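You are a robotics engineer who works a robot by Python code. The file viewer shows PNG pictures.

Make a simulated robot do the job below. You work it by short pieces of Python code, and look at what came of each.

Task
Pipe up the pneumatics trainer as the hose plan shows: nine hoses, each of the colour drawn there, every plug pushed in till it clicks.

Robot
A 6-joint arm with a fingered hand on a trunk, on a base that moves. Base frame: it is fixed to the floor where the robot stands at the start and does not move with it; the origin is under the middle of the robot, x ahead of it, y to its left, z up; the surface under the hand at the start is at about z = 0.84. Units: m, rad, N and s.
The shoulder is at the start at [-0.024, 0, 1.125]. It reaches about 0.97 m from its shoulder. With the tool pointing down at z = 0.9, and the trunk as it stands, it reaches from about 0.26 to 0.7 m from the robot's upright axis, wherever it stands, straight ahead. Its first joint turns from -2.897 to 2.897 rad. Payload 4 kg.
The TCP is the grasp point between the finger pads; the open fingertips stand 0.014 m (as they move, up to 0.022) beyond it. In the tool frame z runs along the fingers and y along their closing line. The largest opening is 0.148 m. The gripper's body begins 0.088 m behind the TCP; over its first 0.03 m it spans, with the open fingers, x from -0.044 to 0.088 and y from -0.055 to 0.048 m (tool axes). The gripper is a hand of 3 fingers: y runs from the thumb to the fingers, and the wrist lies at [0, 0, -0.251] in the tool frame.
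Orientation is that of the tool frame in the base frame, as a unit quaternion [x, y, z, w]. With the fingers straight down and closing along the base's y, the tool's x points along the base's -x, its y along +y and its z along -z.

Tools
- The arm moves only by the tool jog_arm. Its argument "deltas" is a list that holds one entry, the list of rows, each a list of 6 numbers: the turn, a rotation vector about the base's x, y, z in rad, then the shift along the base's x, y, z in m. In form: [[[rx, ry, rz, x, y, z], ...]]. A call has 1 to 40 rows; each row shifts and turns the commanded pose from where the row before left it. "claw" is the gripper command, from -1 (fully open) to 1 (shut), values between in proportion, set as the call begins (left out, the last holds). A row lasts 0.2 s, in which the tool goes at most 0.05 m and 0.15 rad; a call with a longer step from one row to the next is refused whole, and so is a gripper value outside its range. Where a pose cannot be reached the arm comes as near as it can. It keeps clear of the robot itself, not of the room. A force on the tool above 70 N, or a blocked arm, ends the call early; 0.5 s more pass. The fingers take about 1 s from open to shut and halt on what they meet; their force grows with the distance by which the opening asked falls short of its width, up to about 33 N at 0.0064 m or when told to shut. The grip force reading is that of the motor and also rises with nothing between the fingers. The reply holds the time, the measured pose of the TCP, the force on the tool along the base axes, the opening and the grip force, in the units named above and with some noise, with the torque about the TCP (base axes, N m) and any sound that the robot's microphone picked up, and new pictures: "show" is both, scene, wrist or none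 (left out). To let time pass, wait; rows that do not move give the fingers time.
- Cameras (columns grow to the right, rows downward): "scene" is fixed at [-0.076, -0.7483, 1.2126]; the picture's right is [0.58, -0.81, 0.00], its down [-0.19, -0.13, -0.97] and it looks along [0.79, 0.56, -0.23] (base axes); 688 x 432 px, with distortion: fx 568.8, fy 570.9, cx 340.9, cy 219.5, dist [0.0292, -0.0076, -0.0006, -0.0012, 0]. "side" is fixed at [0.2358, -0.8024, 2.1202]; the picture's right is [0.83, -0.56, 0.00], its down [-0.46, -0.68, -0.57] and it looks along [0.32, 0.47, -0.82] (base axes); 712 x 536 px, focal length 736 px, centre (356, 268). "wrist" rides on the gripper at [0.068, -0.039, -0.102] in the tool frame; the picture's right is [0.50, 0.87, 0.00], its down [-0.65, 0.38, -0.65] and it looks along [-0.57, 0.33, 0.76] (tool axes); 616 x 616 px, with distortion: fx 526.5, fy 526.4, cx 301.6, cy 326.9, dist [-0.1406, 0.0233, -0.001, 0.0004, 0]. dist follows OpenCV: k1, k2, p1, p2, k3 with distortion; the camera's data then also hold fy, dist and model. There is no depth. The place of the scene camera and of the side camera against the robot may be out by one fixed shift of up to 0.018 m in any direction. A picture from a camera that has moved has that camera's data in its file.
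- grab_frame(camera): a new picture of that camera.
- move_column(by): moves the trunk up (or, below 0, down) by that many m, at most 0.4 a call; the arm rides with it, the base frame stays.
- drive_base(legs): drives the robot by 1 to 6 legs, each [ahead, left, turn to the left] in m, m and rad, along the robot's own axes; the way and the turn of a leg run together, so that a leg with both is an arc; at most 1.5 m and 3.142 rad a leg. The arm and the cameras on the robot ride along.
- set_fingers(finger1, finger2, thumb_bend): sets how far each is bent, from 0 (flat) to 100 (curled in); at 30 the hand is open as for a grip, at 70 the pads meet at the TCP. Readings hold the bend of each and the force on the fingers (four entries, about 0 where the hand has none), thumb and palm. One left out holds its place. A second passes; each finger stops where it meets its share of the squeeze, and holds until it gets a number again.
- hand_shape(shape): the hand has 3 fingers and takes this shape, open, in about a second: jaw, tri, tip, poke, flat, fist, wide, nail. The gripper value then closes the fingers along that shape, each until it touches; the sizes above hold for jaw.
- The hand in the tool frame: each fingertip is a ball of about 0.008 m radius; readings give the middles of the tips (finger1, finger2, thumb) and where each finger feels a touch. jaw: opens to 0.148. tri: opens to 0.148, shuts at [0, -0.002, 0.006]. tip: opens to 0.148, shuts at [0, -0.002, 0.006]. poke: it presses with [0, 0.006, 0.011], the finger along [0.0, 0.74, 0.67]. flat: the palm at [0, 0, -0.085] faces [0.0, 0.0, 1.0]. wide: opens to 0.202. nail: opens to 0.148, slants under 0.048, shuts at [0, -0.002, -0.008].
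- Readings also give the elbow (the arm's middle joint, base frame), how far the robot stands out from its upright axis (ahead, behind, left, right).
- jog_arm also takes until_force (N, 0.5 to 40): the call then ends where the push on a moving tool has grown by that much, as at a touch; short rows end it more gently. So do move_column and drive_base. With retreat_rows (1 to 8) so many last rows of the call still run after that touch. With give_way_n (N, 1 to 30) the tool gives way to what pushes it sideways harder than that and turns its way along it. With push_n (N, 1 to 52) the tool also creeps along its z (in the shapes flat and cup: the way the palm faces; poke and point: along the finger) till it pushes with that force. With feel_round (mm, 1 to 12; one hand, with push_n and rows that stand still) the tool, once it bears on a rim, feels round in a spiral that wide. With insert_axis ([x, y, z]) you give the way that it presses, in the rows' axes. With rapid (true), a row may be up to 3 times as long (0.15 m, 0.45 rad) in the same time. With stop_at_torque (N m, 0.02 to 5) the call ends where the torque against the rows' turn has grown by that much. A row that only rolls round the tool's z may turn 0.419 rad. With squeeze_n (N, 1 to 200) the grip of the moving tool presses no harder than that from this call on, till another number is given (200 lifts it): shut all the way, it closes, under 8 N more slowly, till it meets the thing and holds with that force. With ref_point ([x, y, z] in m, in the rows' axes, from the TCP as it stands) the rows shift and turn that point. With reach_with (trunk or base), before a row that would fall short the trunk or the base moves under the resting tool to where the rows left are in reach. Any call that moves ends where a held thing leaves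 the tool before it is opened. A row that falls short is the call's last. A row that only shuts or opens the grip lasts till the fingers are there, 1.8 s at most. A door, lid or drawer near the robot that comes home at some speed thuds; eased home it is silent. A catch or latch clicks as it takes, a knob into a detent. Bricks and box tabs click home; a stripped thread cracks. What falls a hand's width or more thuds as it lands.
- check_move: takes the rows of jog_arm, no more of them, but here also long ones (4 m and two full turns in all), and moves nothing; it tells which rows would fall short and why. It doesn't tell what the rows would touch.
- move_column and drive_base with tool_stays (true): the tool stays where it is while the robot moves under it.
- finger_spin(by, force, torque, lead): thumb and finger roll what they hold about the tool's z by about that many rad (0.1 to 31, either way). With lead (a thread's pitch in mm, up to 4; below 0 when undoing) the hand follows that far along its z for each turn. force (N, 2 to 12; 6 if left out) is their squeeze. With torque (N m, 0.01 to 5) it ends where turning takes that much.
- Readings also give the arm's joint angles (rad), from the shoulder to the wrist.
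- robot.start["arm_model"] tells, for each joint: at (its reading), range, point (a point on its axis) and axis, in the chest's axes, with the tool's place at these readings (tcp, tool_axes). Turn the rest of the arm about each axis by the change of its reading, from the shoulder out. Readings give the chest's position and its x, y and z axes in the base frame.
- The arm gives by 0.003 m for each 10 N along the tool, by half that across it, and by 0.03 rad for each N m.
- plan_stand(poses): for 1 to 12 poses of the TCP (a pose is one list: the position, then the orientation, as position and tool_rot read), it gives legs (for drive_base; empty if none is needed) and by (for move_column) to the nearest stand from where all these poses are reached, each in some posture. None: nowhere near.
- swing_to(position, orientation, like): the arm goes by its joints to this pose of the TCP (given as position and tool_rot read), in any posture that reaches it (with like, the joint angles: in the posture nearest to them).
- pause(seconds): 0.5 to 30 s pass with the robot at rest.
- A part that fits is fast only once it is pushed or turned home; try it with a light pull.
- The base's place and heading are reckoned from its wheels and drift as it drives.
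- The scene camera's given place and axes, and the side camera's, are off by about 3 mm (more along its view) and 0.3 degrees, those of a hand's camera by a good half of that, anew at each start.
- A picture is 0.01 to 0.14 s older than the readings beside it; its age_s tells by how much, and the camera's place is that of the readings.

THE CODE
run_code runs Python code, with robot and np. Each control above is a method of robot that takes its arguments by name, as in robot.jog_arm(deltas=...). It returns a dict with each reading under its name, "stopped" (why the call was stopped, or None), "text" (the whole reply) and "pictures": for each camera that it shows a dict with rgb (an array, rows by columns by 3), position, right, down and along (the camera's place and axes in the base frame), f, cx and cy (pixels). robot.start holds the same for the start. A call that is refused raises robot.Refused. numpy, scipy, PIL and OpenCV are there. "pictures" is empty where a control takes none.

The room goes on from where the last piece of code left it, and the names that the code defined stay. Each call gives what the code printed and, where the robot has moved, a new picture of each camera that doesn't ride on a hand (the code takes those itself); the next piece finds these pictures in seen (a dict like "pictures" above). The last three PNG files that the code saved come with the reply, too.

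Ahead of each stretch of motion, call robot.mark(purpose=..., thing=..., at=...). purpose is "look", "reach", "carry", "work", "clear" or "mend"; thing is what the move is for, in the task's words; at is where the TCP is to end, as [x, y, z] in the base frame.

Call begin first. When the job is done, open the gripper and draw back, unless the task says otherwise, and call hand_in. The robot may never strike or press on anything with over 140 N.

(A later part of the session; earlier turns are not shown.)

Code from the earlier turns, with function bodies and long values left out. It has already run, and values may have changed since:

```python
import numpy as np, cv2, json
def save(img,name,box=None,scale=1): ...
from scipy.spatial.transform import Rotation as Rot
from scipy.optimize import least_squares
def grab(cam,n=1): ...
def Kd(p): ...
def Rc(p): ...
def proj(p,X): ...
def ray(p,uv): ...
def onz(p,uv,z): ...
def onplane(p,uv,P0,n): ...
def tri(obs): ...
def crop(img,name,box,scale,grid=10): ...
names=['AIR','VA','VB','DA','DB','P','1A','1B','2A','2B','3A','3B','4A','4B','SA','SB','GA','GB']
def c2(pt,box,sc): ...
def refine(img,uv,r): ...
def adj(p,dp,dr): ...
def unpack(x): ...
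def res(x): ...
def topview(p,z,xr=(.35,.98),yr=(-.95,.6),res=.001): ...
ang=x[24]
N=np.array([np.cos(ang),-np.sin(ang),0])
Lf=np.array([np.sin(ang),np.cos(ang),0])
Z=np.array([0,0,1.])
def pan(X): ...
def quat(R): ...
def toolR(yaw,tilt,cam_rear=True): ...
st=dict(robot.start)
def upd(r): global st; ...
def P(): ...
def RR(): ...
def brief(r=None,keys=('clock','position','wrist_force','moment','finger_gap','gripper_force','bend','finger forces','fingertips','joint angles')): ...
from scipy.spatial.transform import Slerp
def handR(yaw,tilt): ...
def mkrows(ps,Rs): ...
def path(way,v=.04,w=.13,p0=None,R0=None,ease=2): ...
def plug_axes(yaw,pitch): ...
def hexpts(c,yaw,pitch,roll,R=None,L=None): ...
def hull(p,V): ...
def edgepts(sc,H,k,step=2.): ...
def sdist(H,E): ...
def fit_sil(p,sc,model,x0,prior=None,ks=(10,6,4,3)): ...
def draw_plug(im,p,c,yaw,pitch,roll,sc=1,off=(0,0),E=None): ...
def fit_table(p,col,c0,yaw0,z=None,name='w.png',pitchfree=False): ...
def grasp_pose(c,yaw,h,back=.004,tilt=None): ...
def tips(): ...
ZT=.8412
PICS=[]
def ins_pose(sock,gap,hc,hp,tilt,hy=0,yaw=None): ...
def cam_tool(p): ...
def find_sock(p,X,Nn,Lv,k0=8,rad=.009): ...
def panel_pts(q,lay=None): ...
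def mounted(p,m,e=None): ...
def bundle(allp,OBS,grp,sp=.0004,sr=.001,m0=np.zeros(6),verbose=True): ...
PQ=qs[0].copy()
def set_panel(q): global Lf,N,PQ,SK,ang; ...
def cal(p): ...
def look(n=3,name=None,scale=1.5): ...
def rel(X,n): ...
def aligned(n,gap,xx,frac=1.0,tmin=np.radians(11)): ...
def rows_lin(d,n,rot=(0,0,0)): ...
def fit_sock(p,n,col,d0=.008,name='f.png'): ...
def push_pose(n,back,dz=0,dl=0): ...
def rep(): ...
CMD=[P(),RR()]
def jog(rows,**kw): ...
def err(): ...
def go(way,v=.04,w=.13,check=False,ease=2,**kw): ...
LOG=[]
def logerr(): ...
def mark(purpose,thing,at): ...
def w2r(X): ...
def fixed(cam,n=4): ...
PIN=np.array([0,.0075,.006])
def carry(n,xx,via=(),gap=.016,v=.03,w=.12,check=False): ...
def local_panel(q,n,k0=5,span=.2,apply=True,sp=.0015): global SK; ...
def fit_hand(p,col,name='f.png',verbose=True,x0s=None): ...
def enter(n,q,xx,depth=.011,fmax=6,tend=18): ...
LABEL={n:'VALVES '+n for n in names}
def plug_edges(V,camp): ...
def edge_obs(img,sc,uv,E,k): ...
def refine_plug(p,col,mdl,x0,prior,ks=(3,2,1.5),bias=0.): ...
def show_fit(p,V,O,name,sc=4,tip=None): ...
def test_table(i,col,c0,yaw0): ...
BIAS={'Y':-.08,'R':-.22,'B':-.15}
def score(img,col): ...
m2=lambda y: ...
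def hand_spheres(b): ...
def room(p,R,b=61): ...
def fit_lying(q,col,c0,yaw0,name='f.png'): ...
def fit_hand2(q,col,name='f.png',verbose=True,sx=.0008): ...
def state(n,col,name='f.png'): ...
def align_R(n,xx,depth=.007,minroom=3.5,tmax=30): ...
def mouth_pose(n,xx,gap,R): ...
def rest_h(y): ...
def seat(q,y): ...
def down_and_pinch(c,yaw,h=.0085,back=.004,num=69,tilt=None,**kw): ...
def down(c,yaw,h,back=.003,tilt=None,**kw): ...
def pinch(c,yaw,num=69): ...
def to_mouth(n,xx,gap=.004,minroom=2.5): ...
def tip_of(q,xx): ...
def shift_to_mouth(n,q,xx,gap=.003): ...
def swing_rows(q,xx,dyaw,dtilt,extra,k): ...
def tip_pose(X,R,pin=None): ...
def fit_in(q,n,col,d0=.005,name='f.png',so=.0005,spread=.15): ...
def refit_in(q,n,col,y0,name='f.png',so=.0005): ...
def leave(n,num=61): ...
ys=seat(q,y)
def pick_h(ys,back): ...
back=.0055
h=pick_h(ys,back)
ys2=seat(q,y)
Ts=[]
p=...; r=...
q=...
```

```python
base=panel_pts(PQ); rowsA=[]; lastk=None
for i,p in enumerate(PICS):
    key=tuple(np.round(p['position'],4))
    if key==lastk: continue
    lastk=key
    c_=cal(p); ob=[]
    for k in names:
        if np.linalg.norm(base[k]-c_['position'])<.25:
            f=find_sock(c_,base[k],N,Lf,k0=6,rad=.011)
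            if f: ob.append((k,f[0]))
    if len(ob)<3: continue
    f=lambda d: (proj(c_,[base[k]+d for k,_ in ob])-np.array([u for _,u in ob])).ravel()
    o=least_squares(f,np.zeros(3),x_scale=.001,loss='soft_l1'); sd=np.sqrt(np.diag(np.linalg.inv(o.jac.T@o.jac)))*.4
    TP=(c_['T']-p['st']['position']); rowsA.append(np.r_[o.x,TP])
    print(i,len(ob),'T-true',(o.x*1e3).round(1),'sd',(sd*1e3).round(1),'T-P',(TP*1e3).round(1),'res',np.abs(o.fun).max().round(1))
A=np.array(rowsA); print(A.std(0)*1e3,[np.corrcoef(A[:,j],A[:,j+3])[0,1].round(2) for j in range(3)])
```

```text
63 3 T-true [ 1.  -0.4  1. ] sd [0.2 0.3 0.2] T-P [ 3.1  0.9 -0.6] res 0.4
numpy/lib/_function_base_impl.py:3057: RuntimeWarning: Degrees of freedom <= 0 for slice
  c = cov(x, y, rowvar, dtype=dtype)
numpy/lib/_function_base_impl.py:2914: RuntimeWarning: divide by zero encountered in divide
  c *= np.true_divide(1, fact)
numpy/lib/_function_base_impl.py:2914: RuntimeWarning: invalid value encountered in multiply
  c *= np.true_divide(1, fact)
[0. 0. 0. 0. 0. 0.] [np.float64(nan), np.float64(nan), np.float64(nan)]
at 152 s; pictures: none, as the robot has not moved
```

```python
rowsA=[]; lastk=None
for i,p in enumerate(PICS):
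    key=tuple(np.round(p['position'],3))
    if key==lastk: continue
    lastk=key
    c_=cal(p); ob=[]
    for k in names:
        if np.linalg.norm(base[k]-c_['position'])<.3:
            f=find_sock(c_,base[k],N,Lf,k0=6,rad=.011)
            if f: ob.append((k,f[0]))
    TP=(c_['T']-p['st']['position'])
    if len(ob)<2: print(i,len(ob),'T-P',(TP*1e3).round(1),'tool',(c_['Rt'].T@TP*1e3).round(1)); continue
    f=lambda d: (proj(c_,[base[k]+d for k,_ in ob])-np.array([u for _,u in ob])).ravel()
    o=least_squares(f,np.zeros(3),x_scale=.001,loss='soft_l1'); sd=np.sqrt(np.diag(np.linalg.inv(o.jac.T@o.jac)))*.4
    rowsA.append(np.r_[o.x,TP])
    print(i,[k for k,_ in ob],'T-P',(TP*1e3).round(1),'tool',(c_['Rt'].T@TP*1e3).round(1),'T-true',(o.x*1e3).round(1),'sd',(sd*1e3).round(1),'res',np.abs(o.fun).max().round(1))
A=np.array(rowsA); print(A.std(0)*1e3,[np.corrcoef(A[:,j],A[:,j+3])[0,1].round(2) for j in range(3)])
```

```text
0 0 T-P [ 1.9 -0.4  0. ] tool [-1.8 -0.7 -0.3]
3 0 T-P [ 0.2 -0.5  1.5] tool [-0.1  0.  -1.6]
4 0 T-P [-1.2 -1.2  0.1] tool [ 1.4 -0.9 -0.4]
5 0 T-P [-0.4  0.2 -0.4] tool [0.4 0.1 0.5]
7 1 T-P [ 0.   0.5 -0.4] tool [ 0.5 -0.2  0.4]
8 1 T-P [ 0.6  1.4 -0.3] tool [1.5 0.2 0.3]
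9 1 T-P [-0.9  0.8 -0.2] tool [ 0.6 -1.   0. ]
10 1 T-P [-2.  -0.2 -2.2] tool [-0.5 -2.6  1.4]
11 1 T-P [-0.4  1.  -0.5] tool [ 1.  -0.7  0.3]
12 1 T-P [-0.2  0.1 -1.2] tool [ 0.1 -0.7  1. ]
13 1 T-P [-0.3  0.2 -0.6] tool [ 0.2 -0.5  0.4]
14 1 T-P [ 2.   0.5 -0.3] tool [0.8 1.6 1.1]
15 1 T-P [0.5 1.2 0.2] tool [ 1.3  0.4 -0. ]
16 1 T-P [-1.1  3.2 -1.6] tool [ 3.  -2.   0.7]
17 1 T-P [-0.7  1.   0.6] tool [ 0.9 -0.5 -0.9]
18 1 T-P [0.1 1.3 1.4] tool [ 1.3  0.6 -1.3]
19 1 T-P [-0.6  1.3 -0.3] tool [ 1.2 -0.8 -0.1]
20 ['2A', '3B'] T-P [ 0.7  1.2 -1.6] tool [0.7 0.6 1.9] T-true [ 0.3  1.6 -0.4] sd [0.4 0.2 0.2] res 0.1
21 ['3B', '4A'] T-P [-0.3  0.4 -0.4] tool [ 0.5 -0.3  0.4] T-true [-0.5 -0.6  0.2] sd [1.4 1.  0.4] res 0.0
22 ['DB', '2A', '2B'] T-P [ 0.8  2.2 -0.5] tool [2.3 0.4 0.6] T-true [-1.2  0.3  0.4] sd [0.1 0.1 0.1] res 0.3
24 ['DB', '2B'] T-P [2.  1.5 0.1] tool [2.  1.4 0.1] T-true [-0.3  0.6  1.4] sd [0.1 0.1 0.2] res 0.1
25 ['DB', '2A', '2B'] T-P [ 0.6  3.3 -0.3] tool [ 3.4 -0.4  0.2] T-true [-1.5  0.3  0.2] sd [0.1 0.1 0.1] res 0.1
26 ['DB', '2A', '2B'] T-P [ 1.9  0.7 -0.5] tool [1.2 1.6 0.8] T-true [ 0.5 -1.1  1.3] sd [0.1 0.1 0.1] res 0.1
27 ['DB', 'P'] T-P [-0.3  0.7 -1.5] tool [ 0.8 -0.7  1.3] T-true [-1.6  0.7 -0.3] sd [0.4 0.1 0.2] res 0.0
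28 1 T-P [ 0.4 -0.8 -1.2] tool [-1.  -0.6  1.1]
33 1 T-P [-1.3  1.2 -1.6] tool [ 1.7 -1.2  1.1]
34 ['DB', '2B'] T-P [ 0.   0.4 -0.6] tool [ 0.4 -0.4  0.5] T-true [-0.9  0.1  0.9] sd [0.2 0.1 0.2] res 0.6
37 ['DB', 'P'] T-P [-0.4  0.6 -1.9] tool [ 0.7 -1.   1.7] T-true [-1.5  0.7 -0.2] sd [0.4 0.1 0.2] res 0.1
38 ['DB', 'P'] T-P [-0.5  3.1  0.4] tool [3.  1.1 0.1] T-true [-1.9  1.5  0.7] sd [0.4 0.1 0.2] res 0.5
40 1 T-P [ 0.6  1.7 -2.5] tool [1.2 0.1 2.9]
41 ['DB', 'P'] T-P [-0.5  0.  -0.6] tool [ 0.3 -0.7  0.4] T-true [-1.1  0.   0.4] sd [0.4 0.1 0.2] res 0.0
43 1 T-P [ 0.4  1.7 -1.4] tool [1.3 0.5 1.9]
44 1 T-P [-1.1  1.9 -1.1] tool [ 2.2 -0.5  1. ]
45 ['DB', '1B'] T-P [-0.5  0.4 -0.2] tool [ 0.6 -0.3  0. ] T-true [-1.1  0.7 -0.3] sd [0.2 0.1 0.1] res 0.1
46 ['DB', 'P'] T-P [ 0.5  0.4 -2.2] tool [ 0.  -0.4  2.2] T-true [-1.2 -0.3 -0.4] sd [0.4 0.1 0.2] res 0.4
48 1 T-P [-0.2  2.9 -0.2] tool [2.6 1.  0.7]
49 ['DB', 'P'] T-P [-1.4  0.9 -2. ] tool [ 1.4 -1.6  1.4] T-true [-1.3  1.4  0.1] sd [0.4 0.1 0.2] res 0.2
50 ['DB', '2A', '2B'] T-P [ 0.5  0.4 -0.2] tool [0.4 0.4 0.4] T-true [-0.7 -0.3  0.4] sd [0.1 0.1 0.1] res 0.1
51 ['DB', '2B'] T-P [ 0.2  1.2 -0.3] tool [ 1.2 -0.2  0.3] T-true [-0.9  0.6  0.3] sd [0.2 0.1 0.2] res 0.1
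52 ['DB', '2B'] T-P [-0.8  1.9 -1. ] tool [ 1.7 -1.4  0.8] T-true [-1.6  0.7 -0.4] sd [0.2 0.1 0.2] res 0.1
53 ['DB', '2A', '2B'] T-P [-0.8  0.  -0.5] tool [-0.2 -0.9  0.3] T-true [-0.7  0.1 -0. ] sd [0.1 0.1 0.1] res 0.2
54 ['DB', '2B'] T-P [ 1.7  0.8 -0.3] tool [1.3 1.3 0.5] T-true [ 0.1 -0.3  0.5] sd [0.1 0.1 0.2] res 0.0
55 ['DB', '2B'] T-P [ 1.7  0.8 -0.3] tool [1.3 1.3 0.5] T-true [ 0.1 -0.3  0.5] sd [0.1 0.1 0.2] res 0.0
57 ['DB', '2A', '2B'] T-P [ 0.9  1.2 -1.6] tool [1.3 0.1 1.8] T-true [-1.1  0.4 -0.6] sd [0.2 0.1 0.1] res 0.3
58 ['2A', '2B', '3A'] T-P [ 0.2  1.8 -0.6] tool [1.8 0.1 0.7] T-true [-0.9  0.   0.4] sd [0.6 1.  0.4] res 0.1
59 ['2A', '2B', '3A'] T-P [ 0.2  1.8 -0.5] tool [1.8 0.1 0.6] T-true [-0.8  0.   0.4] sd [0.6 1.  0.4] res 0.1
60 ['2A', '2B'] T-P [-0.7  0.9 -0.7] tool [ 0.8 -1.   0.3] T-true [-1.6  0.9  0.7] sd [1.1 2.4 0.9] res 0.1
61 ['DB', '2A', '2B'] T-P [ 2.   1.  -0.4] tool [1.2 1.6 1.1] T-true [-0.4  0.6 -0.4] sd [0.1 0.1 0.1] res 0.2
62 ['DB', '2A', '2B'] T-P [ 0.9  2.5 -1.5] tool [2.5 0.  1.6] T-true [-0.   0.9 -0.6] sd [0.1 0.1 0.1] res 0.1
63 ['3A', '4A', '4B'] T-P [ 3.1  0.9 -0.6] tool [2.9 1.1 1.2] T-true [ 1.  -0.4  1. ] sd [0.2 0.3 0.2] res 0.4
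64 ['4A', '4B', 'SA'] T-P [-2.   0.8 -0.3] tool [-0.9 -1.9 -0.6] T-true [-1.7 -1.7  0.3] sd [0.4 1.2 0.3] res 0.2
[0.7233 0.7291 0.5383 1.1429 0.8465 0.6513] [np.float64(0.79), np.float64(0.36), np.float64(0.61)]
at 152 s; pictures: none, as the robot has not moved
```

```python
TB=np.array([.0013,-.0001,.0007])
def look2(n=2,name=None,free=True):
    """wrist picture whose pose is the mean of the three pose sources; q['B'] is the best TCP position"""
    q=look(n,name); b=q['Rt']@TB; src=[P(),q['T']-b]+([CMD[0]] if free else [])
    B=np.mean(src,0); d=B+b-q['T']; q['position']=q['position']+d; q['T']=q['T']+d; q['B']=B
    return q
def refit_lying(q,col,ys,name='f.png'):
    mdl=lambda y: hexpts(y[:3],y[3],y[4],y[5])
    y,O,md,sd=refine_plug(q,col,mdl,ys,lambda y:[(y[2]-ys[2])/.0012*.4],ks=(8,6,4,3,2,1.5),bias=BIAS[col])
    v=y[:3]-q['position']; y=y.copy(); z0=y[2]; y[:3]+=v*((ys[2]-y[2])/v[2]); show_fit(q,mdl(y),O,name)
    print('   refit',(y[:3]*1e3).round(1),'free z off',round((z0-ys[2])*1e3,1),np.degrees(y[3:]).round(1),'fit',round(md,2),len(O)); return y
def pin_rel(q,y):
    a,b,_=plug_axes(y[3],0); pin=q['B']+q['Rt']@PIN; r=(pin-[y[0],y[1],ZT])@np.array([a,b,Z]).T
    print('   pinch point (along,left,height)',(r*1e3).round(1)); return r,np.array([a,b,Z])
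q=look2(); y2=refit_lying(q,'B',ys); r_,Ax=pin_rel(q,y2)
dd=(np.array([-back,0,h])-r_)@Ax; print(dd*1e3)
jog(rows_lin(dd,1)+[[0]*6])
q=look2(); y2=refit_lying(q,'B',y2); r_,Ax=pin_rel(q,y2)
if abs(r_[2]-h)<.001 and abs(r_[1])<.002:
    pinch(y2[:3],y2[3]); q=look2(free=False); xx=fit_hand2(q,'B')
```

```text
refit [ 781.  -201.1  849.6] free z off -0.5 [-45.4  -6.4   2.9] fit 0.13 50
   pinch point (along,left,height) [-2.6  0.4 10.6]
[-2.2959  1.8118  1.3795]
   refit [ 781.7 -201.8  849.6] free z off -5.9 [-43.2  -3.6  -2.1] fit 0.06 58
   pinch point (along,left,height) [-6.6  1.  12.6]
stopped: None | clock: 153.6 | wrist_force: [0.4, -1.7, 3.7] | bend: [67.0, 67.0, 100.0] | finger forces: [11.8, 11.3, 0.0, 0.0, 0.0, 0.0] | fingertips: [[0.0114, 0.0041, 0.0084], [-0.0105, 0.004, 0.0069], [-0.0001, 0.0275, -0.0395]]
  >> ['mean force: [0.42, -0.46, 1.61]', 'touch: [[0.0061, 0.0036, 0.01], [-0.0068, 0.0033, 0.0101], -]']
   shut tips rel plug [[-8.1, 12.7, 9.7], [-9.9, -9.1, 11.0]]
in hand: centre [0.0002 0.0069 0.0127] rel tips [-0.3  2.9  5.1] yaw,pitch,roll [-17.6  11.9 -15.3] fit 0.12 24 sd [0.7 0.8 1.3 7.8 9.6 1.6]
at 154 s; pictures: scene, side, f.png
```

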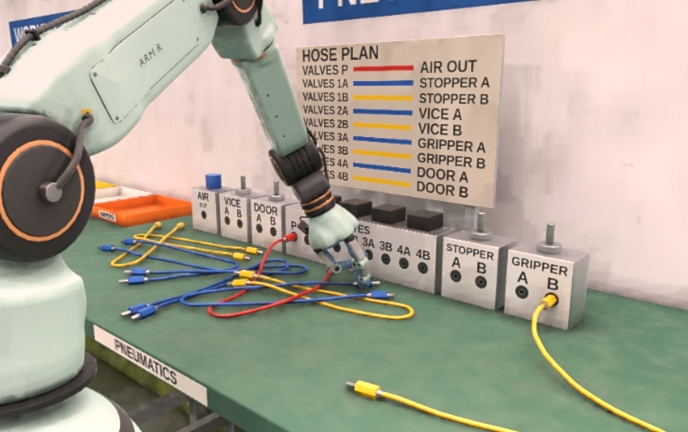

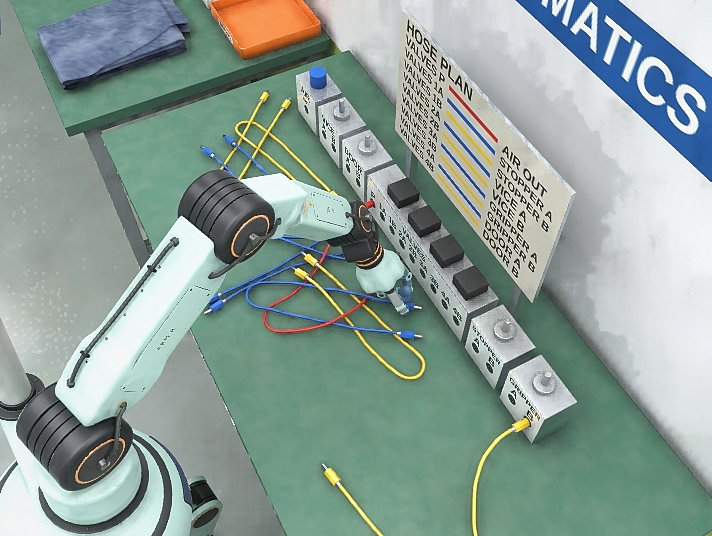

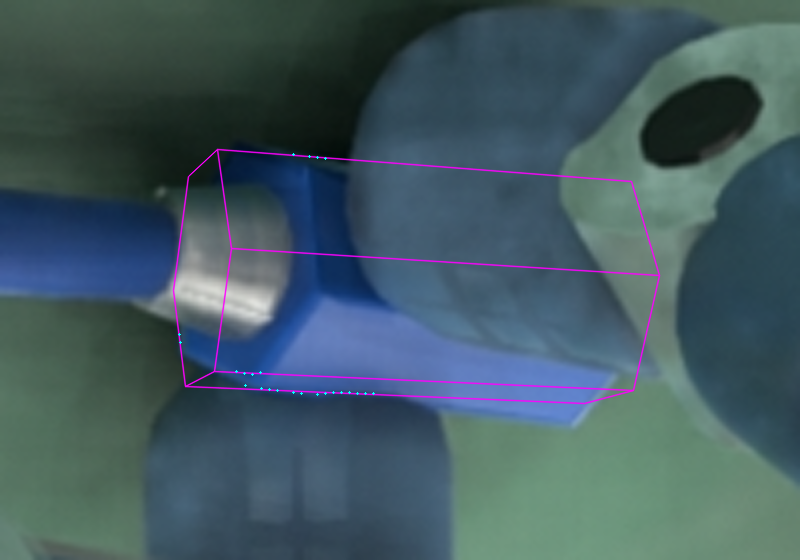

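```python
sc=score(q['rgb'],'B'); im=np.hstack([crop(q['rgb'],None,(220,190,440,370),3,0),crop(np.repeat((sc*255).astype(np.uint8)[...,None],3,2),None,(220,190,440,370),3,0)]); save(im,'s.png')
for u in [(300,300),(330,305),(360,305),(310,275),(315,262),(330,250),(340,240),(300,340),(380,340),(260,280)]: print(u,q['rgb'][u[1],u[0]])
```

```text
(300, 300) [48 68 89]
(330, 305) [100 130 114]
(360, 305) [106 143 119]
(310, 275) [ 90 116 177]
(315, 262) [ 66  98 124]
(330, 250) [ 65  90 110]
(340, 240) [ 60  84 100]
(300, 340) [52 68 80]
(380, 340) [110 147 124]
(260, 280) [32 46 43]
at 154 s; pictures: s.png
```

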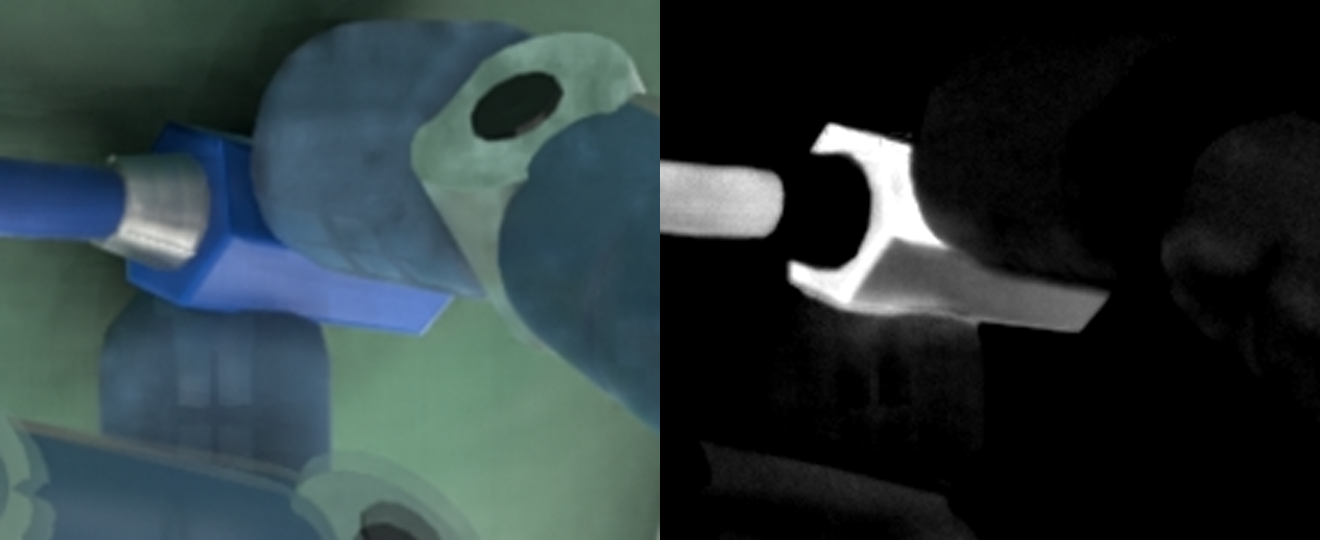

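```python
def score(img,col):
    f=img.astype(np.float32); R,G,B=f[...,0],f[...,1],f[...,2]; S_=R+G+B+30
    if col=='Y': s=(np.minimum(R,G*1.3)-B)/S_*3.0-np.clip(G-R,0,None)/S_*6; lo,hi=.0,.7
    elif col=='R': s=(R-np.maximum(G,B))/S_*3.0; lo,hi=-.1,.5
    else: s=((B-G)-.75*np.abs(G-R))/S_; lo,hi=.01,.095
    return np.clip((s-lo)/(hi-lo),0,1)
def grab(cam,n=1):
    ps=[]
    for i in range(n+8):
        p=robot.grab_frame(camera=cam)['pictures'][cam]
        if ps and (np.abs(np.array(p['position'])-ps[-1]['position']).max()>1e-6 or p.get('age_s')!=ps[-1].get('age_s')): ps=[]
        ps.append(p)
        if len(ps)>=max(n,2): break
    p=dict(ps[-1]); p['rgb']=np.clip(np.mean([q['rgb'].astype(np.float32) for q in ps],0)+.5,0,255).astype(np.uint8)
    for k in ('position','right','down','along'): p[k]=np.mean([q[k] for q in ps],0)
    return p
q=look2(3,free=False); xx=fit_hand2(q,'B')
sc=score(q['rgb'],'B'); save((sc*255).astype(np.uint8),'s.png')
```

```text
in hand: centre [0.0002 0.0069 0.0119] rel tips [-0.3  2.9  4.3] yaw,pitch,roll [ 1.3 26.6 -1.9] fit 0.11 50 sd [0.2 0.2 0.4 0.3 0.2 0.8]
at 156 s; pictures: f.png, s.png
```

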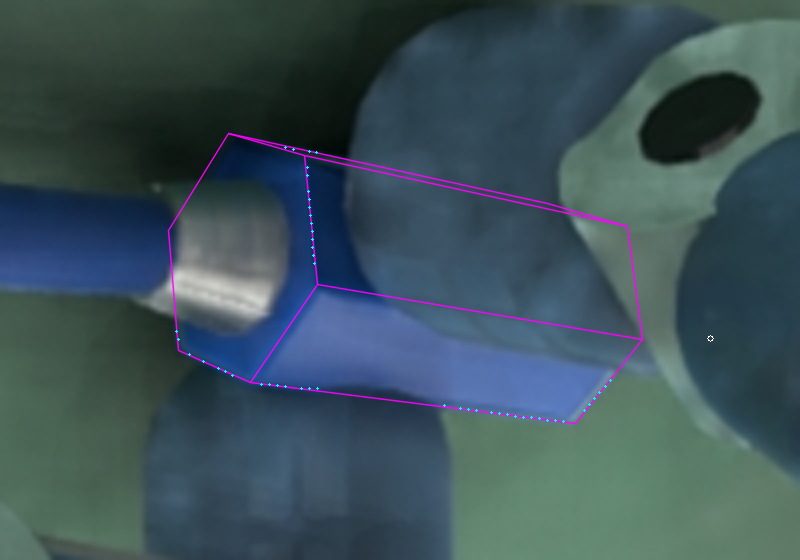

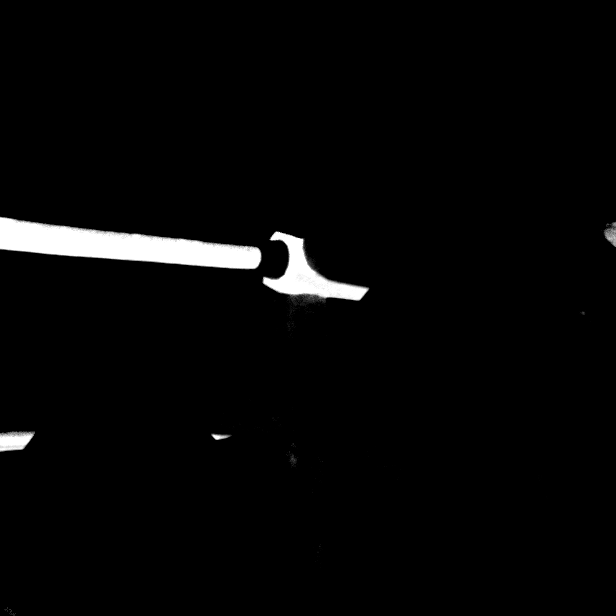

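```python
LIFT=[.0015,.002,.003,.005,.008,.008]
def lift_carry(n,xx,via=(),gap=.010,tilt=20,dyaw=0,thing='hose plug',v=.025,w=.09):
    Rt=handR(-ang+np.radians(dyaw),np.radians(tilt))
    xa=np.r_[xx[:3]+[0,-.001,.003],xx[3],np.radians(tilt)-np.radians(2),0]
    pe=mouth_pose(n,xa,gap,Rt); p0=CMD[0]+Z*sum(LIFT); R0=CMD[1]
    sl=Slerp([0,1],Rot.from_matrix([R0,Rt])); way=[]
    for p_,s_ in via: way.append((np.array(p_,float),sl(s_).as_matrix() if np.isscalar(s_) else s_))
    way.append((pe,Rt))
    rows=[[0,0,0,0,0,z] for z in LIFT]+path(way,v,w,p0=p0,R0=R0,ease=2)
    pp=CMD[0].copy(); Rr=CMD[1].copy(); rm=[]
    for w_ in rows: pp=pp+w_[3:]; Rr=Rot.from_rotvec(w_[:3]).as_matrix()@Rr; rm.append(room(pp,Rr,68)[0])
    print(len(rows),'rows, least room',min(rm),robot.check_move(deltas=[rows[:40]])['text'].split('\n')[0])
    assert min(rm)>4
    mark('carry',thing+' to '+LABEL[n],pe)
    for i in range(0,len(rows),40):
        r=jog(rows[i:i+40])
        if r['stopped']: break
    brief(keys=('clock','wrist_force','bend','finger forces','fingertips','joint angles'))
def state2(n,col,name='f.png',free=True):
    q=look2(3,free=free); local_panel(q,n); xx=fit_hand2(q,col,name=name)
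    if xx is None: return q,None
    a=plug_axes(np.pi/2+xx[3],xx[4])[0]; aw=q['Rt']@a; t=rel(q['T']+q['Rt']@(xx[:3]+.03*a),n); al=np.array([aw@N,aw@Lf,aw[2]])
    ft=np.array(st['fingertips'])[:2].mean(0); d=xx[:3]-ft
    print('tip rel',n,(t*1000).round(1),'meets face at',((t-al*t[0]/al[0])*1000).round(1)[1:],'dir left,up deg',np.degrees(np.arcsin(al[1:])).round(1),'room',room(q['T'],q['Rt'],69)[0],'grip along,below',round(d@a*1e3,1),round(np.linalg.norm(d-a*(d@a))*1e3,1))
    return q,xx
CUR='3A'
lift_carry('3A',xx,via=[(SK['3A']-N*.066-Lf*.008+Z*.002,.7)],thing='blue hose plug')
q,xx=state2('3A','B')
```

```text
16 rows, least room 27.6 every row is in reach
stopped: None | clock: 160.0 | wrist_force: [-0.4, -0.2, -0.2] | bend: [68.0, 68.0, 100.0] | finger forces: [10.4, 10.6, 0.0, 0.0, 0.0, 0.0] | fingertips: [[0.0099, 0.0032, 0.007], [-0.0105, 0.004, 0.0069], [0.0, 0.0285, -0.0374]] | joint angles: [-0.145, 0.672, 0.0, 1.585, -0.255, 0.424, 0.468]
  >> ['touch: [[0.0064, 0.0043, 0.0112], [-0.0068, 0.0047, 0.0121], -]', "joints allow a turn about the tool's z of: [2.443, -3.491]"]
   seen ['2B', '4B', 'SA'] panel shift (N,L,Z) [-0.1  0.2 -0. ] res 0.2
in hand: centre [-0.0015  0.0078  0.0151] rel tips [-1.2  4.2  8.2] yaw,pitch,roll [ 1.8 19.   0.6] fit 0.06 56 sd [0.3 0.3 0.6 0.3 0.4 0.7]
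tip rel 3A [-7.2 -0.3 -0.3] meets face at [-0.5 -0.1] dir left,up deg [-1.5  1.1] room 27.9 grip along,below 6.7 6.4
at 160 s; pictures: scene, side, f.png
```

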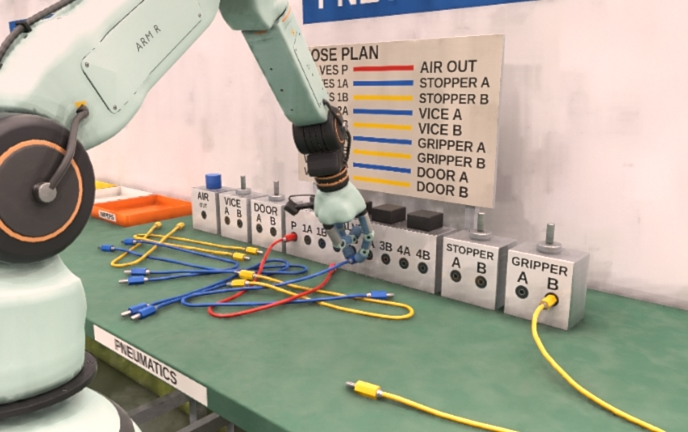

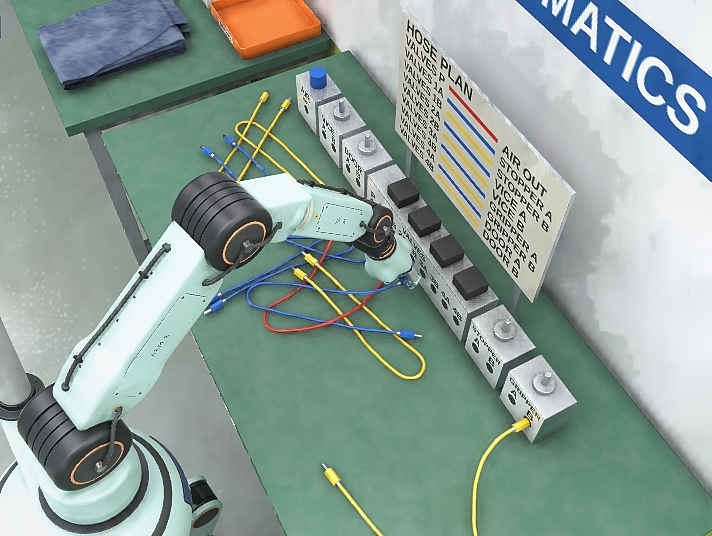

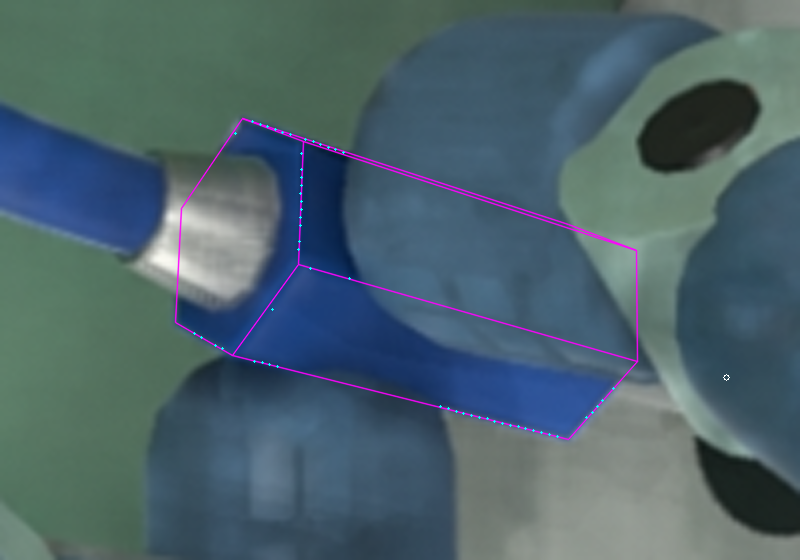

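```python
def slide_in(n,q,xx,depth=.0105,extra=(0,0),uf=3):
    t,aw=tip_of(q,xx); gap=-(t-SK[n])@N; m=SK[n]-aw*.002/(aw@N)+Lf*extra[0]+Z*extra[1]
    mark('work','plug into '+LABEL[n],CMD[0]+m-t+N*(depth+.002))
    p0=CMD[0].copy(); rows=rows_lin(m-t,max(1,int(np.ceil(np.linalg.norm(m-t)/.004))))+rows_lin(N*(depth+.002),5)
    r=jog(rows,until_force=uf); brief(keys=('clock','wrist_force','bend','finger forces','fingertips'))
    print('   advanced',((P()-p0)@np.array([N,Lf,Z]).T*1e3).round(1),'gap was',round(gap*1e3,1))
slide_in('3A',q,xx,extra=(-.0005,-.0007))
q,xx=state2('3A','B',free=False)
```

```text
stopped: stopped in row 7: the force on the tool changed by as much as was asked; the commanded pose now lies on the row's line, as far along as the tool got | clock: 162.1 | wrist_force: [0.0, 1.0, 0.3] | bend: [68.0, 68.0, 100.0] | finger forces: [12.2, 11.8, 0.1, 0.1, 0.0, 0.0] | fingertips: [[0.0102, 0.0029, 0.0068], [-0.0113, 0.0037, 0.007], [0.0, 0.0285, -0.0374]]
  >> ['touch: [[0.0053, 0.0027, 0.0118], [-0.0066, 0.0041, 0.0122], -]', "joints allow a turn about the tool's z of: [2.443, -3.491]", "stopped in row 7: the force on the tool changed by as much as was asked; the commanded pose now lies on the row's line, as far along as the tool got"]
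   advanced [14.1 -0.4 -1.3] gap was 7.2
   seen ['2B', '4B', 'SA'] panel shift (N,L,Z) [-0.  -0.7 -0.3] res 1.0
in hand: centre [-0.0015  0.0065  0.0145] rel tips [-0.9  3.2  7.6] yaw,pitch,roll [ 1.2 16.   1.7] fit 0.08 61 sd [0.2 0.1 0.3 0.2 0.3 0.4]
tip rel 3A [5.4 0.5 0.9] meets face at [0.6 0.5] dir left,up deg [-1.  4.] room 13.7 grip along,below 5.2 6.4
at 162 s; pictures: scene, side, f.png
```

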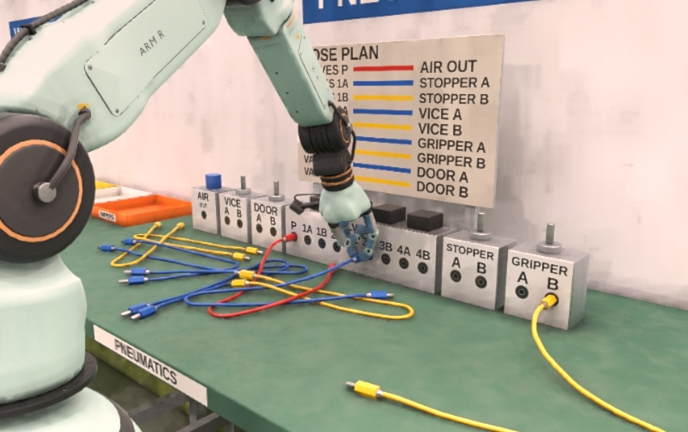

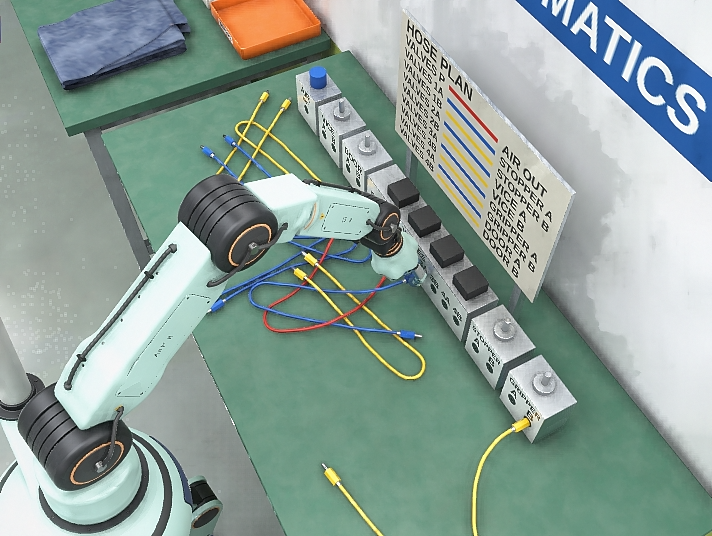

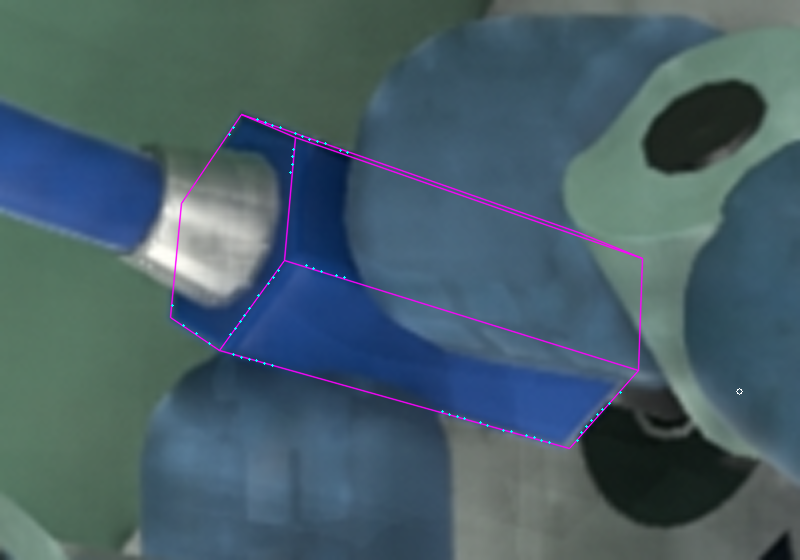

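```python
def refit_in(q,n,col,y0,name='f.png',so=.0004,ks=(8,6,4,3,2,1.5)):
    cen=lambda y: SK[n]+Lf*y[4]+Z*y[5]+plug_axes(-ang+y[1],y[2])[0]*(y[0]-.030)
    mdl=lambda y: hexpts(cen(y),-ang+y[1],y[2],y[3]); best=None
    for dl,du in ((0,0),(.08,.05),(-.08,.05),(0,.1),(.2,.1),(-.2,.1)):
        r=refine_plug(q,col,mdl,np.array(y0)+[0,dl,du,0,0,0],lambda y:np.tile([y[4]/so*.1,y[5]/so*.1],16),ks=ks,bias=BIAS[col])
        if r[3] is not None:
            s_=len(r[1])/(1+r[2]*3)
            if best is None or s_>best[0]: best=(s_,r)
    y,O,md,sd=best[1]
    print(n,'depth',round(y[0]*1e3,1),'left,up,roll',np.degrees(y[1:4]).round(1),'off',(y[4:]*1e3).round(1),'fit',round(md,2),len(O))
    show_fit(q,mdl(y),O,name); return y,cen(y),plug_axes(-ang+y[1],y[2])[0]
def as_in(n,q,xx):
    t,aw=tip_of(q,xx); return np.r_[(t-SK[n])@N,np.arcsin(aw@Lf),np.arcsin(aw[2]),xx[5],0,0]
y=as_in('3A',q,xx)
mark('work','plug into '+LABEL['3A'],P())
upd(robot.set_fingers(finger1=65,finger2=65)); rep()
q=look2(3,free=False); local_panel(q,'3A'); y,c,a=refit_in(q,'3A','B',y)
```

```text
tips rel [-25.1   0.7   7.5] thumb [-21.7   0.6  55.6] F(N,L,Z) [ 0.4 -0.1  0.2]
   seen ['2B', '4B', 'SA'] panel shift (N,L,Z) [-0.  -0.6 -0.3] res 1.0
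3A depth 5.6 left,up,roll [-2.1  6.7  4.8] off [0.6 0. ] fit 0.09 106
at 163 s; pictures: scene, side, f.png
```

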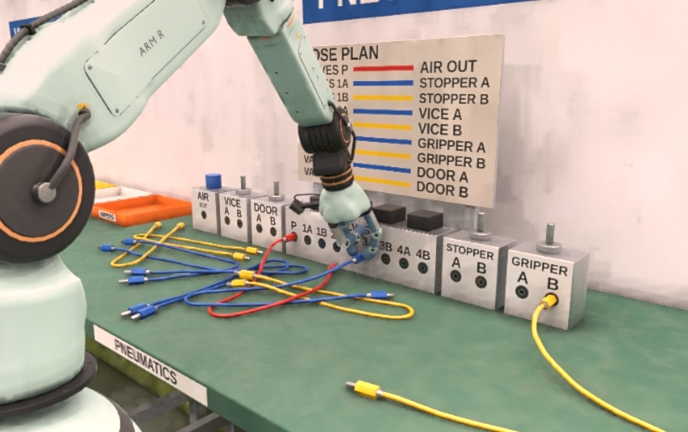

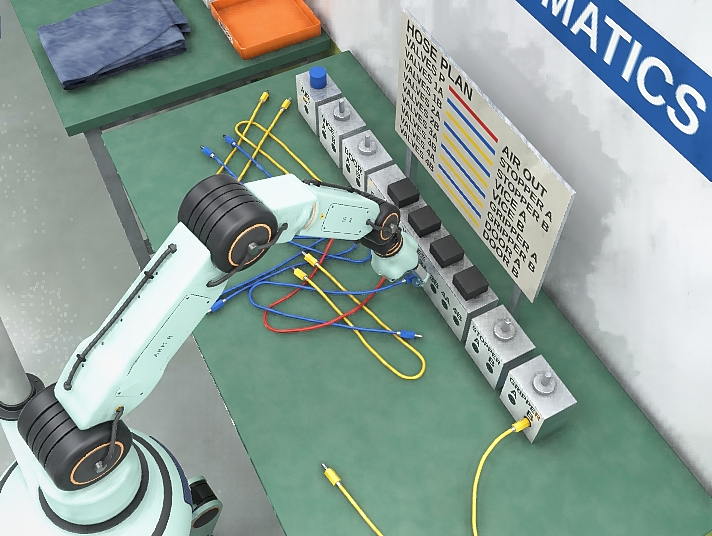

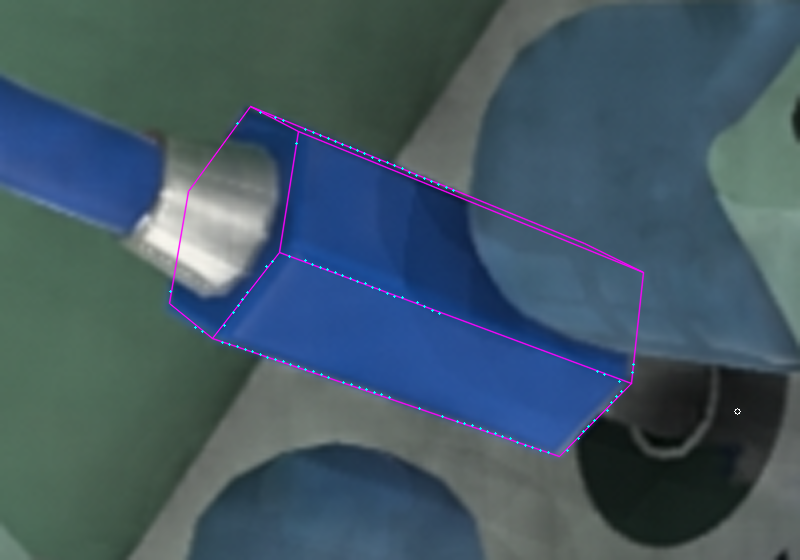

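```python
PINB=np.array([0,.0033,.006])
def behind(n,c,a,tilt=21,q=None):
    Rb=handR(-ang+np.clip(np.arcsin(a@Lf)*.5,-.15,.15)*(abs(a@Lf)>.12),np.radians(tilt)); X=c-a*.0237-Z*.0005
    off=(CMD[0]-q['B']) if q is not None else 0*Z
    pe=X-Rb@PINB+off*.5; t0=CMD[0]+CMD[1]@PINB
    Xm=X+a*.0025+Z*max(.006,(t0-X)[2]-.003)
    way=[(Xm-Rb@PINB+off*.5,Rb),(pe,Rb)]; print('   room',[room(*w_,65)[0] for w_ in way])
    mark('work','plug into '+LABEL[n],pe)
    go(way,v=.011,w=.08,ease=1); upd(robot.set_fingers(finger1=71,finger2=71)); rep()
def press(n,c,a,uf=24):
    rear=rel(c-a*.014,n); t=rel(CMD[0]+CMD[1]@PINB,n); R1=handR(-ang,np.arcsin(np.hypot(*CMD[1][:2,2])))
    rv=Rot.from_matrix(R1@CMD[1].T).as_rotvec(); lev=-Lf*rear[1]*.95-Z*rear[2]*.9
    k=max(2,int(np.ceil(np.linalg.norm(lev)/.0035))); dpin=(CMD[1]-R1)@PINB
    rows=rows_lin(a*.003,1)+rows_lin(N*.003+lev+dpin,k,rv); rest=-.0356-(t[0]+.006)+.006
    rows+=rows_lin(N*rest,int(np.ceil(rest/.0025)))
    mark('work','plug into '+LABEL[n],CMD[0]+lev+N*(-.0356-t[0]))
    r=jog(rows,until_force=uf); brief(keys=('clock','wrist_force','bend','finger forces','fingertips')); rep()
    return 'snap' in r['text']
behind('3A',c,a,q=q)
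ok=press('3A',c,a); print(ok)
```

```text
room [np.float64(28.5), np.float64(31.0)]
   tips rel [-48.4   4.9  -7. ] thumb [-41.    5.2  44.2] F(N,L,Z) [-2.4  0.   0.6]
stopped: None | clock: 167.6 | wrist_force: [-13.4, 2.5, -1.9] | bend: [71.0, 70.0, 100.0] | finger forces: [10.4, 5.3, 0.1, 0.0, 0.0, 0.0] | fingertips: [[0.0087, 0.0017, 0.0037], [-0.0087, 0.0022, 0.004], [0.0004, 0.0283, -0.039]]
  >> ['touch: [[0.0087, 0.0095, 0.0045], [-0.0086, 0.0086, 0.0064], -]', "joints allow a turn about the tool's z of: [2.443, -3.491]"]
   tips rel [-38.4   0.9   0.1] thumb [-28.6   1.8  49.4] F(N,L,Z) [-13.6   1.   -1.9]
False
at 168 s; pictures: scene, side
```

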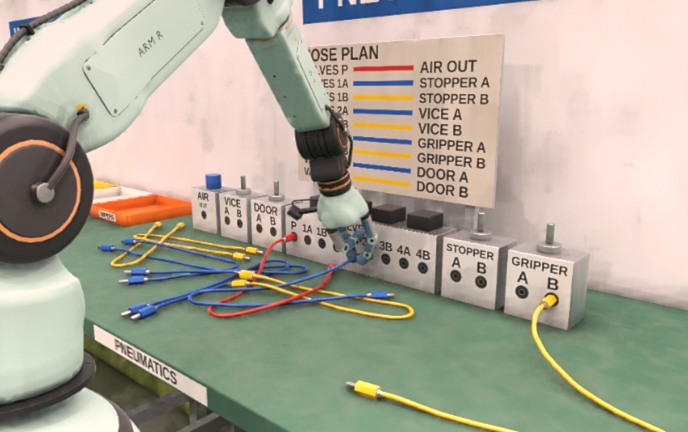

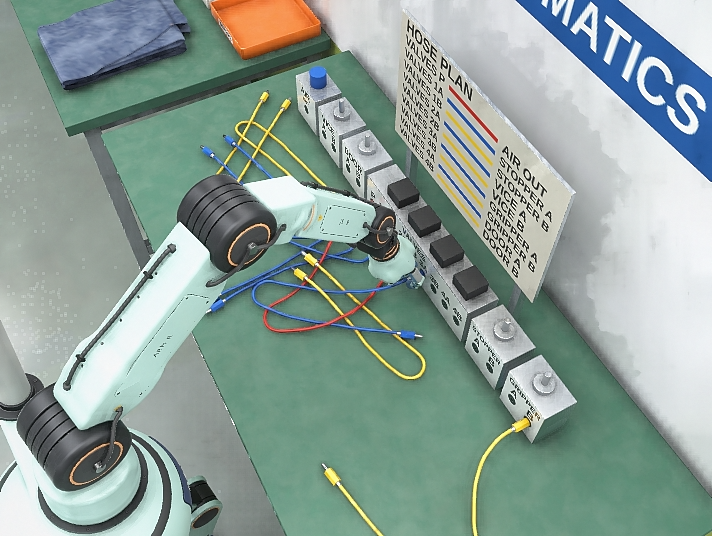

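```python
def press_on(n,d=.008,uf=16):
    t=rel(tips()[:2].mean(0),n); f=np.array(st['wrist_force'])
    side=(Lf*(f@Lf)+Z*f[2])*.0002
    r=jog(rows_lin(N*d+side,4),until_force=uf); brief(keys=('clock','wrist_force','bend','finger forces','fingertips')); rep()
    return 'snap' in r['text']
ok=press_on('3A',.007); print(ok)
```

```text
stopped: None | clock: 169.0 | wrist_force: [-21.9, 2.5, 0.8] | bend: [70.0, 70.0, 100.0] | finger forces: [14.3, 7.8, 0.0, 0.0, 0.0, 0.0] | fingertips: [[0.008, 0.0013, 0.006], [-0.0087, 0.001, 0.0058], [0.0004, 0.0283, -0.039]]
  >> ['touch: [[0.0074, 0.0081, 0.0058], [-0.0079, 0.0077, 0.0069], -]', "joints allow a turn about the tool's z of: [2.443, -3.491]"]
   tips rel [-35.3   0.1  -2.1] thumb [-25.6   1.3  49.4] F(N,L,Z) [-22.    0.1   0.8]
False
at 169 s; pictures: scene, side
```

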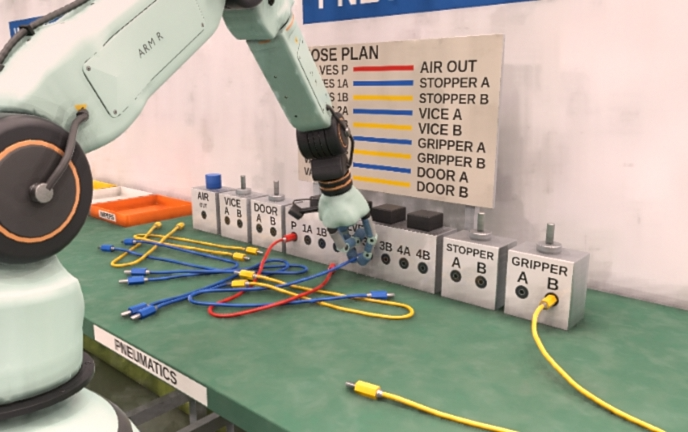

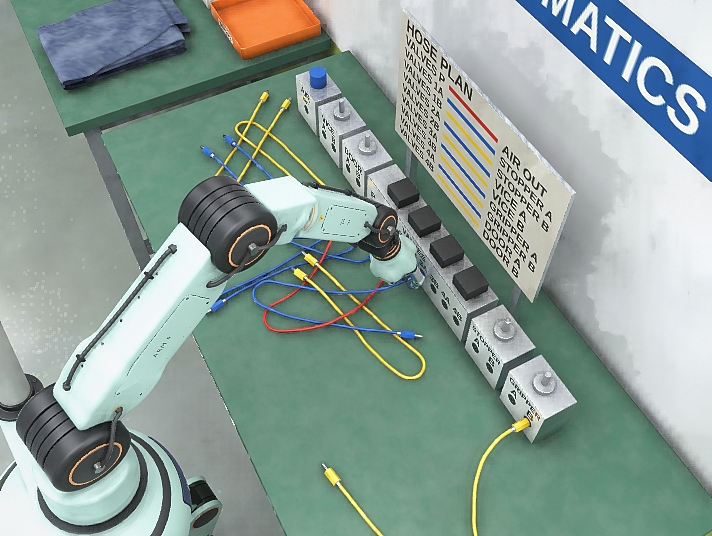

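```python
ok=press_on('3A',.006,12); print(ok)
q=look2(3,free=False); local_panel(q,'3A'); y,c,a=refit_in(q,'3A','B',np.r_[.015,0,0,.08,0,0])
```

```text
stopped: None | clock: 170.1 | wrist_force: [-24.5, -0.6, 1.7] | bend: [71.0, 71.0, 100.0] | finger forces: [13.3, 10.6, 0.0, 0.1, 0.1, 0.1] | fingertips: [[0.0092, -0.0036, 0.0033], [-0.0079, -0.0034, 0.0039], [-0.0003, 0.0278, -0.0384]]
  >> ['touch: [[0.0081, 0.0023, 0.004], [-0.0075, 0.0022, 0.0047], -]', "joints allow a turn about the tool's z of: [2.443, -3.491]"]
   tips rel [-35.1   1.2  -1.1] thumb [-20.4   0.8  49.2] F(N,L,Z) [-24.3  -3.3   1.7]
False
   seen ['2B', '4B', 'SA'] panel shift (N,L,Z) [-0.1 -0.2  0. ] res 0.6
3A depth 16.6 left,up,roll [-0.4  1.5  7.5] off [-0.1  0. ] fit 0.08 55
at 170 s; pictures: scene, side, f.png
```

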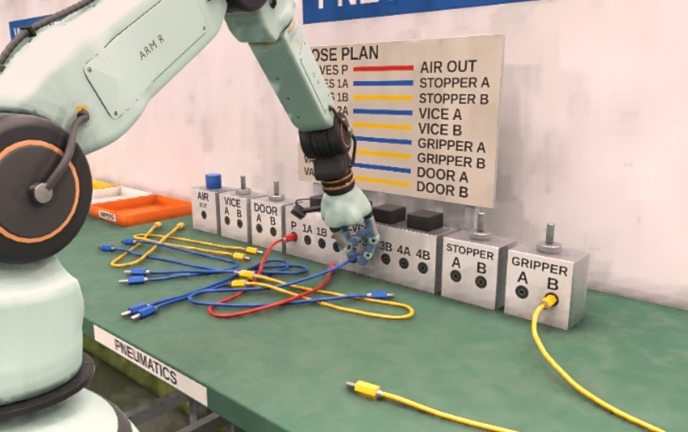

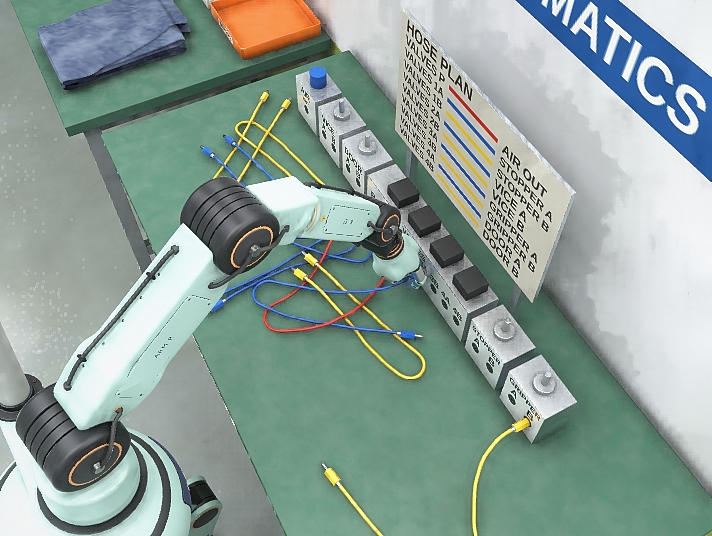

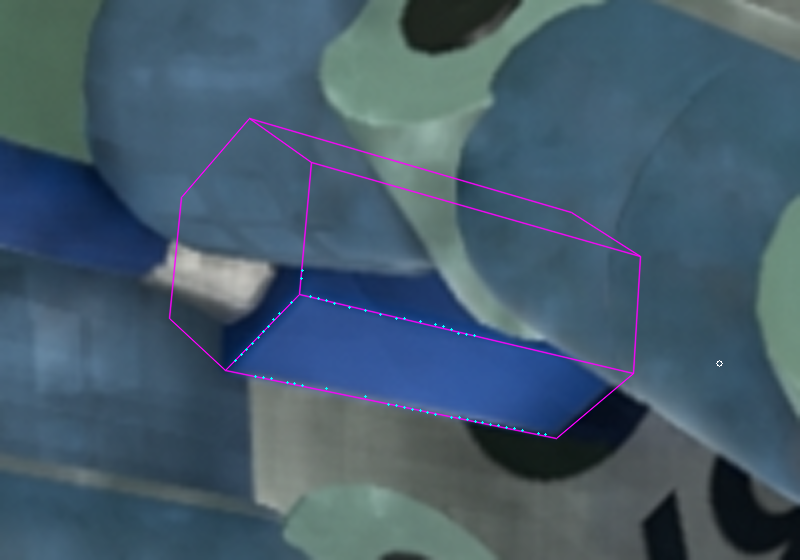

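```python
def leave(n,num=61):
    d=-.0425-rel(CMD[0]+CMD[1]@PINB,n)[0]; mark('clear','plug in '+LABEL[n],CMD[0]+N*d)
    tgt=CMD[0]+N*d
    r=jog(rows_lin(N*d,3))
    if r['stopped']:
        print(r['stopped']); d=-.0425-rel(CMD[0]+CMD[1]@PINB,n)[0]
        if d<-.0015: jog(rows_lin(N*d,2))
    if 'heard' in r['text']: print([l for l in r['text'].split('\n') if 'heard' in l])
    upd(robot.set_fingers(finger1=num,finger2=num)); rep()
leave('3A',62)
q=look2(3); local_panel(q,'3A'); y,c,a=refit_in(q,'3A','B',np.r_[.015,0,0,.08,0,0])
qr=cal(PICS[62]); local_panel(qr,'P'); y,c,a=refit_in(qr,'P','R',np.r_[.015,0,0,.2,0,0],'e.png')
```

```text
stopped in row 3: the held thing left the tool; the commanded pose is now the measured one
   tips rel [-38.   -0.1   1.4] thumb [-37.4   1.   48.6] F(N,L,Z) [-1.  -1.1 -0.1]
   seen ['2B', '4B', 'SA'] panel shift (N,L,Z) [0.3 0.3 0.5] res 0.1
3A depth 15.7 left,up,roll [-0.5  0.3  6.8] off [0.3 0.2] fit 0.12 75
   seen ['DB', '2A', '2B'] panel shift (N,L,Z) [-0.1  0.9 -0.6] res 0.1
P depth 13.5 left,up,roll [ 0.9 -0.7 14.5] off [1.1 1.7] fit 0.12 128
at 173 s; pictures: scene, side, f.png, e.png
```

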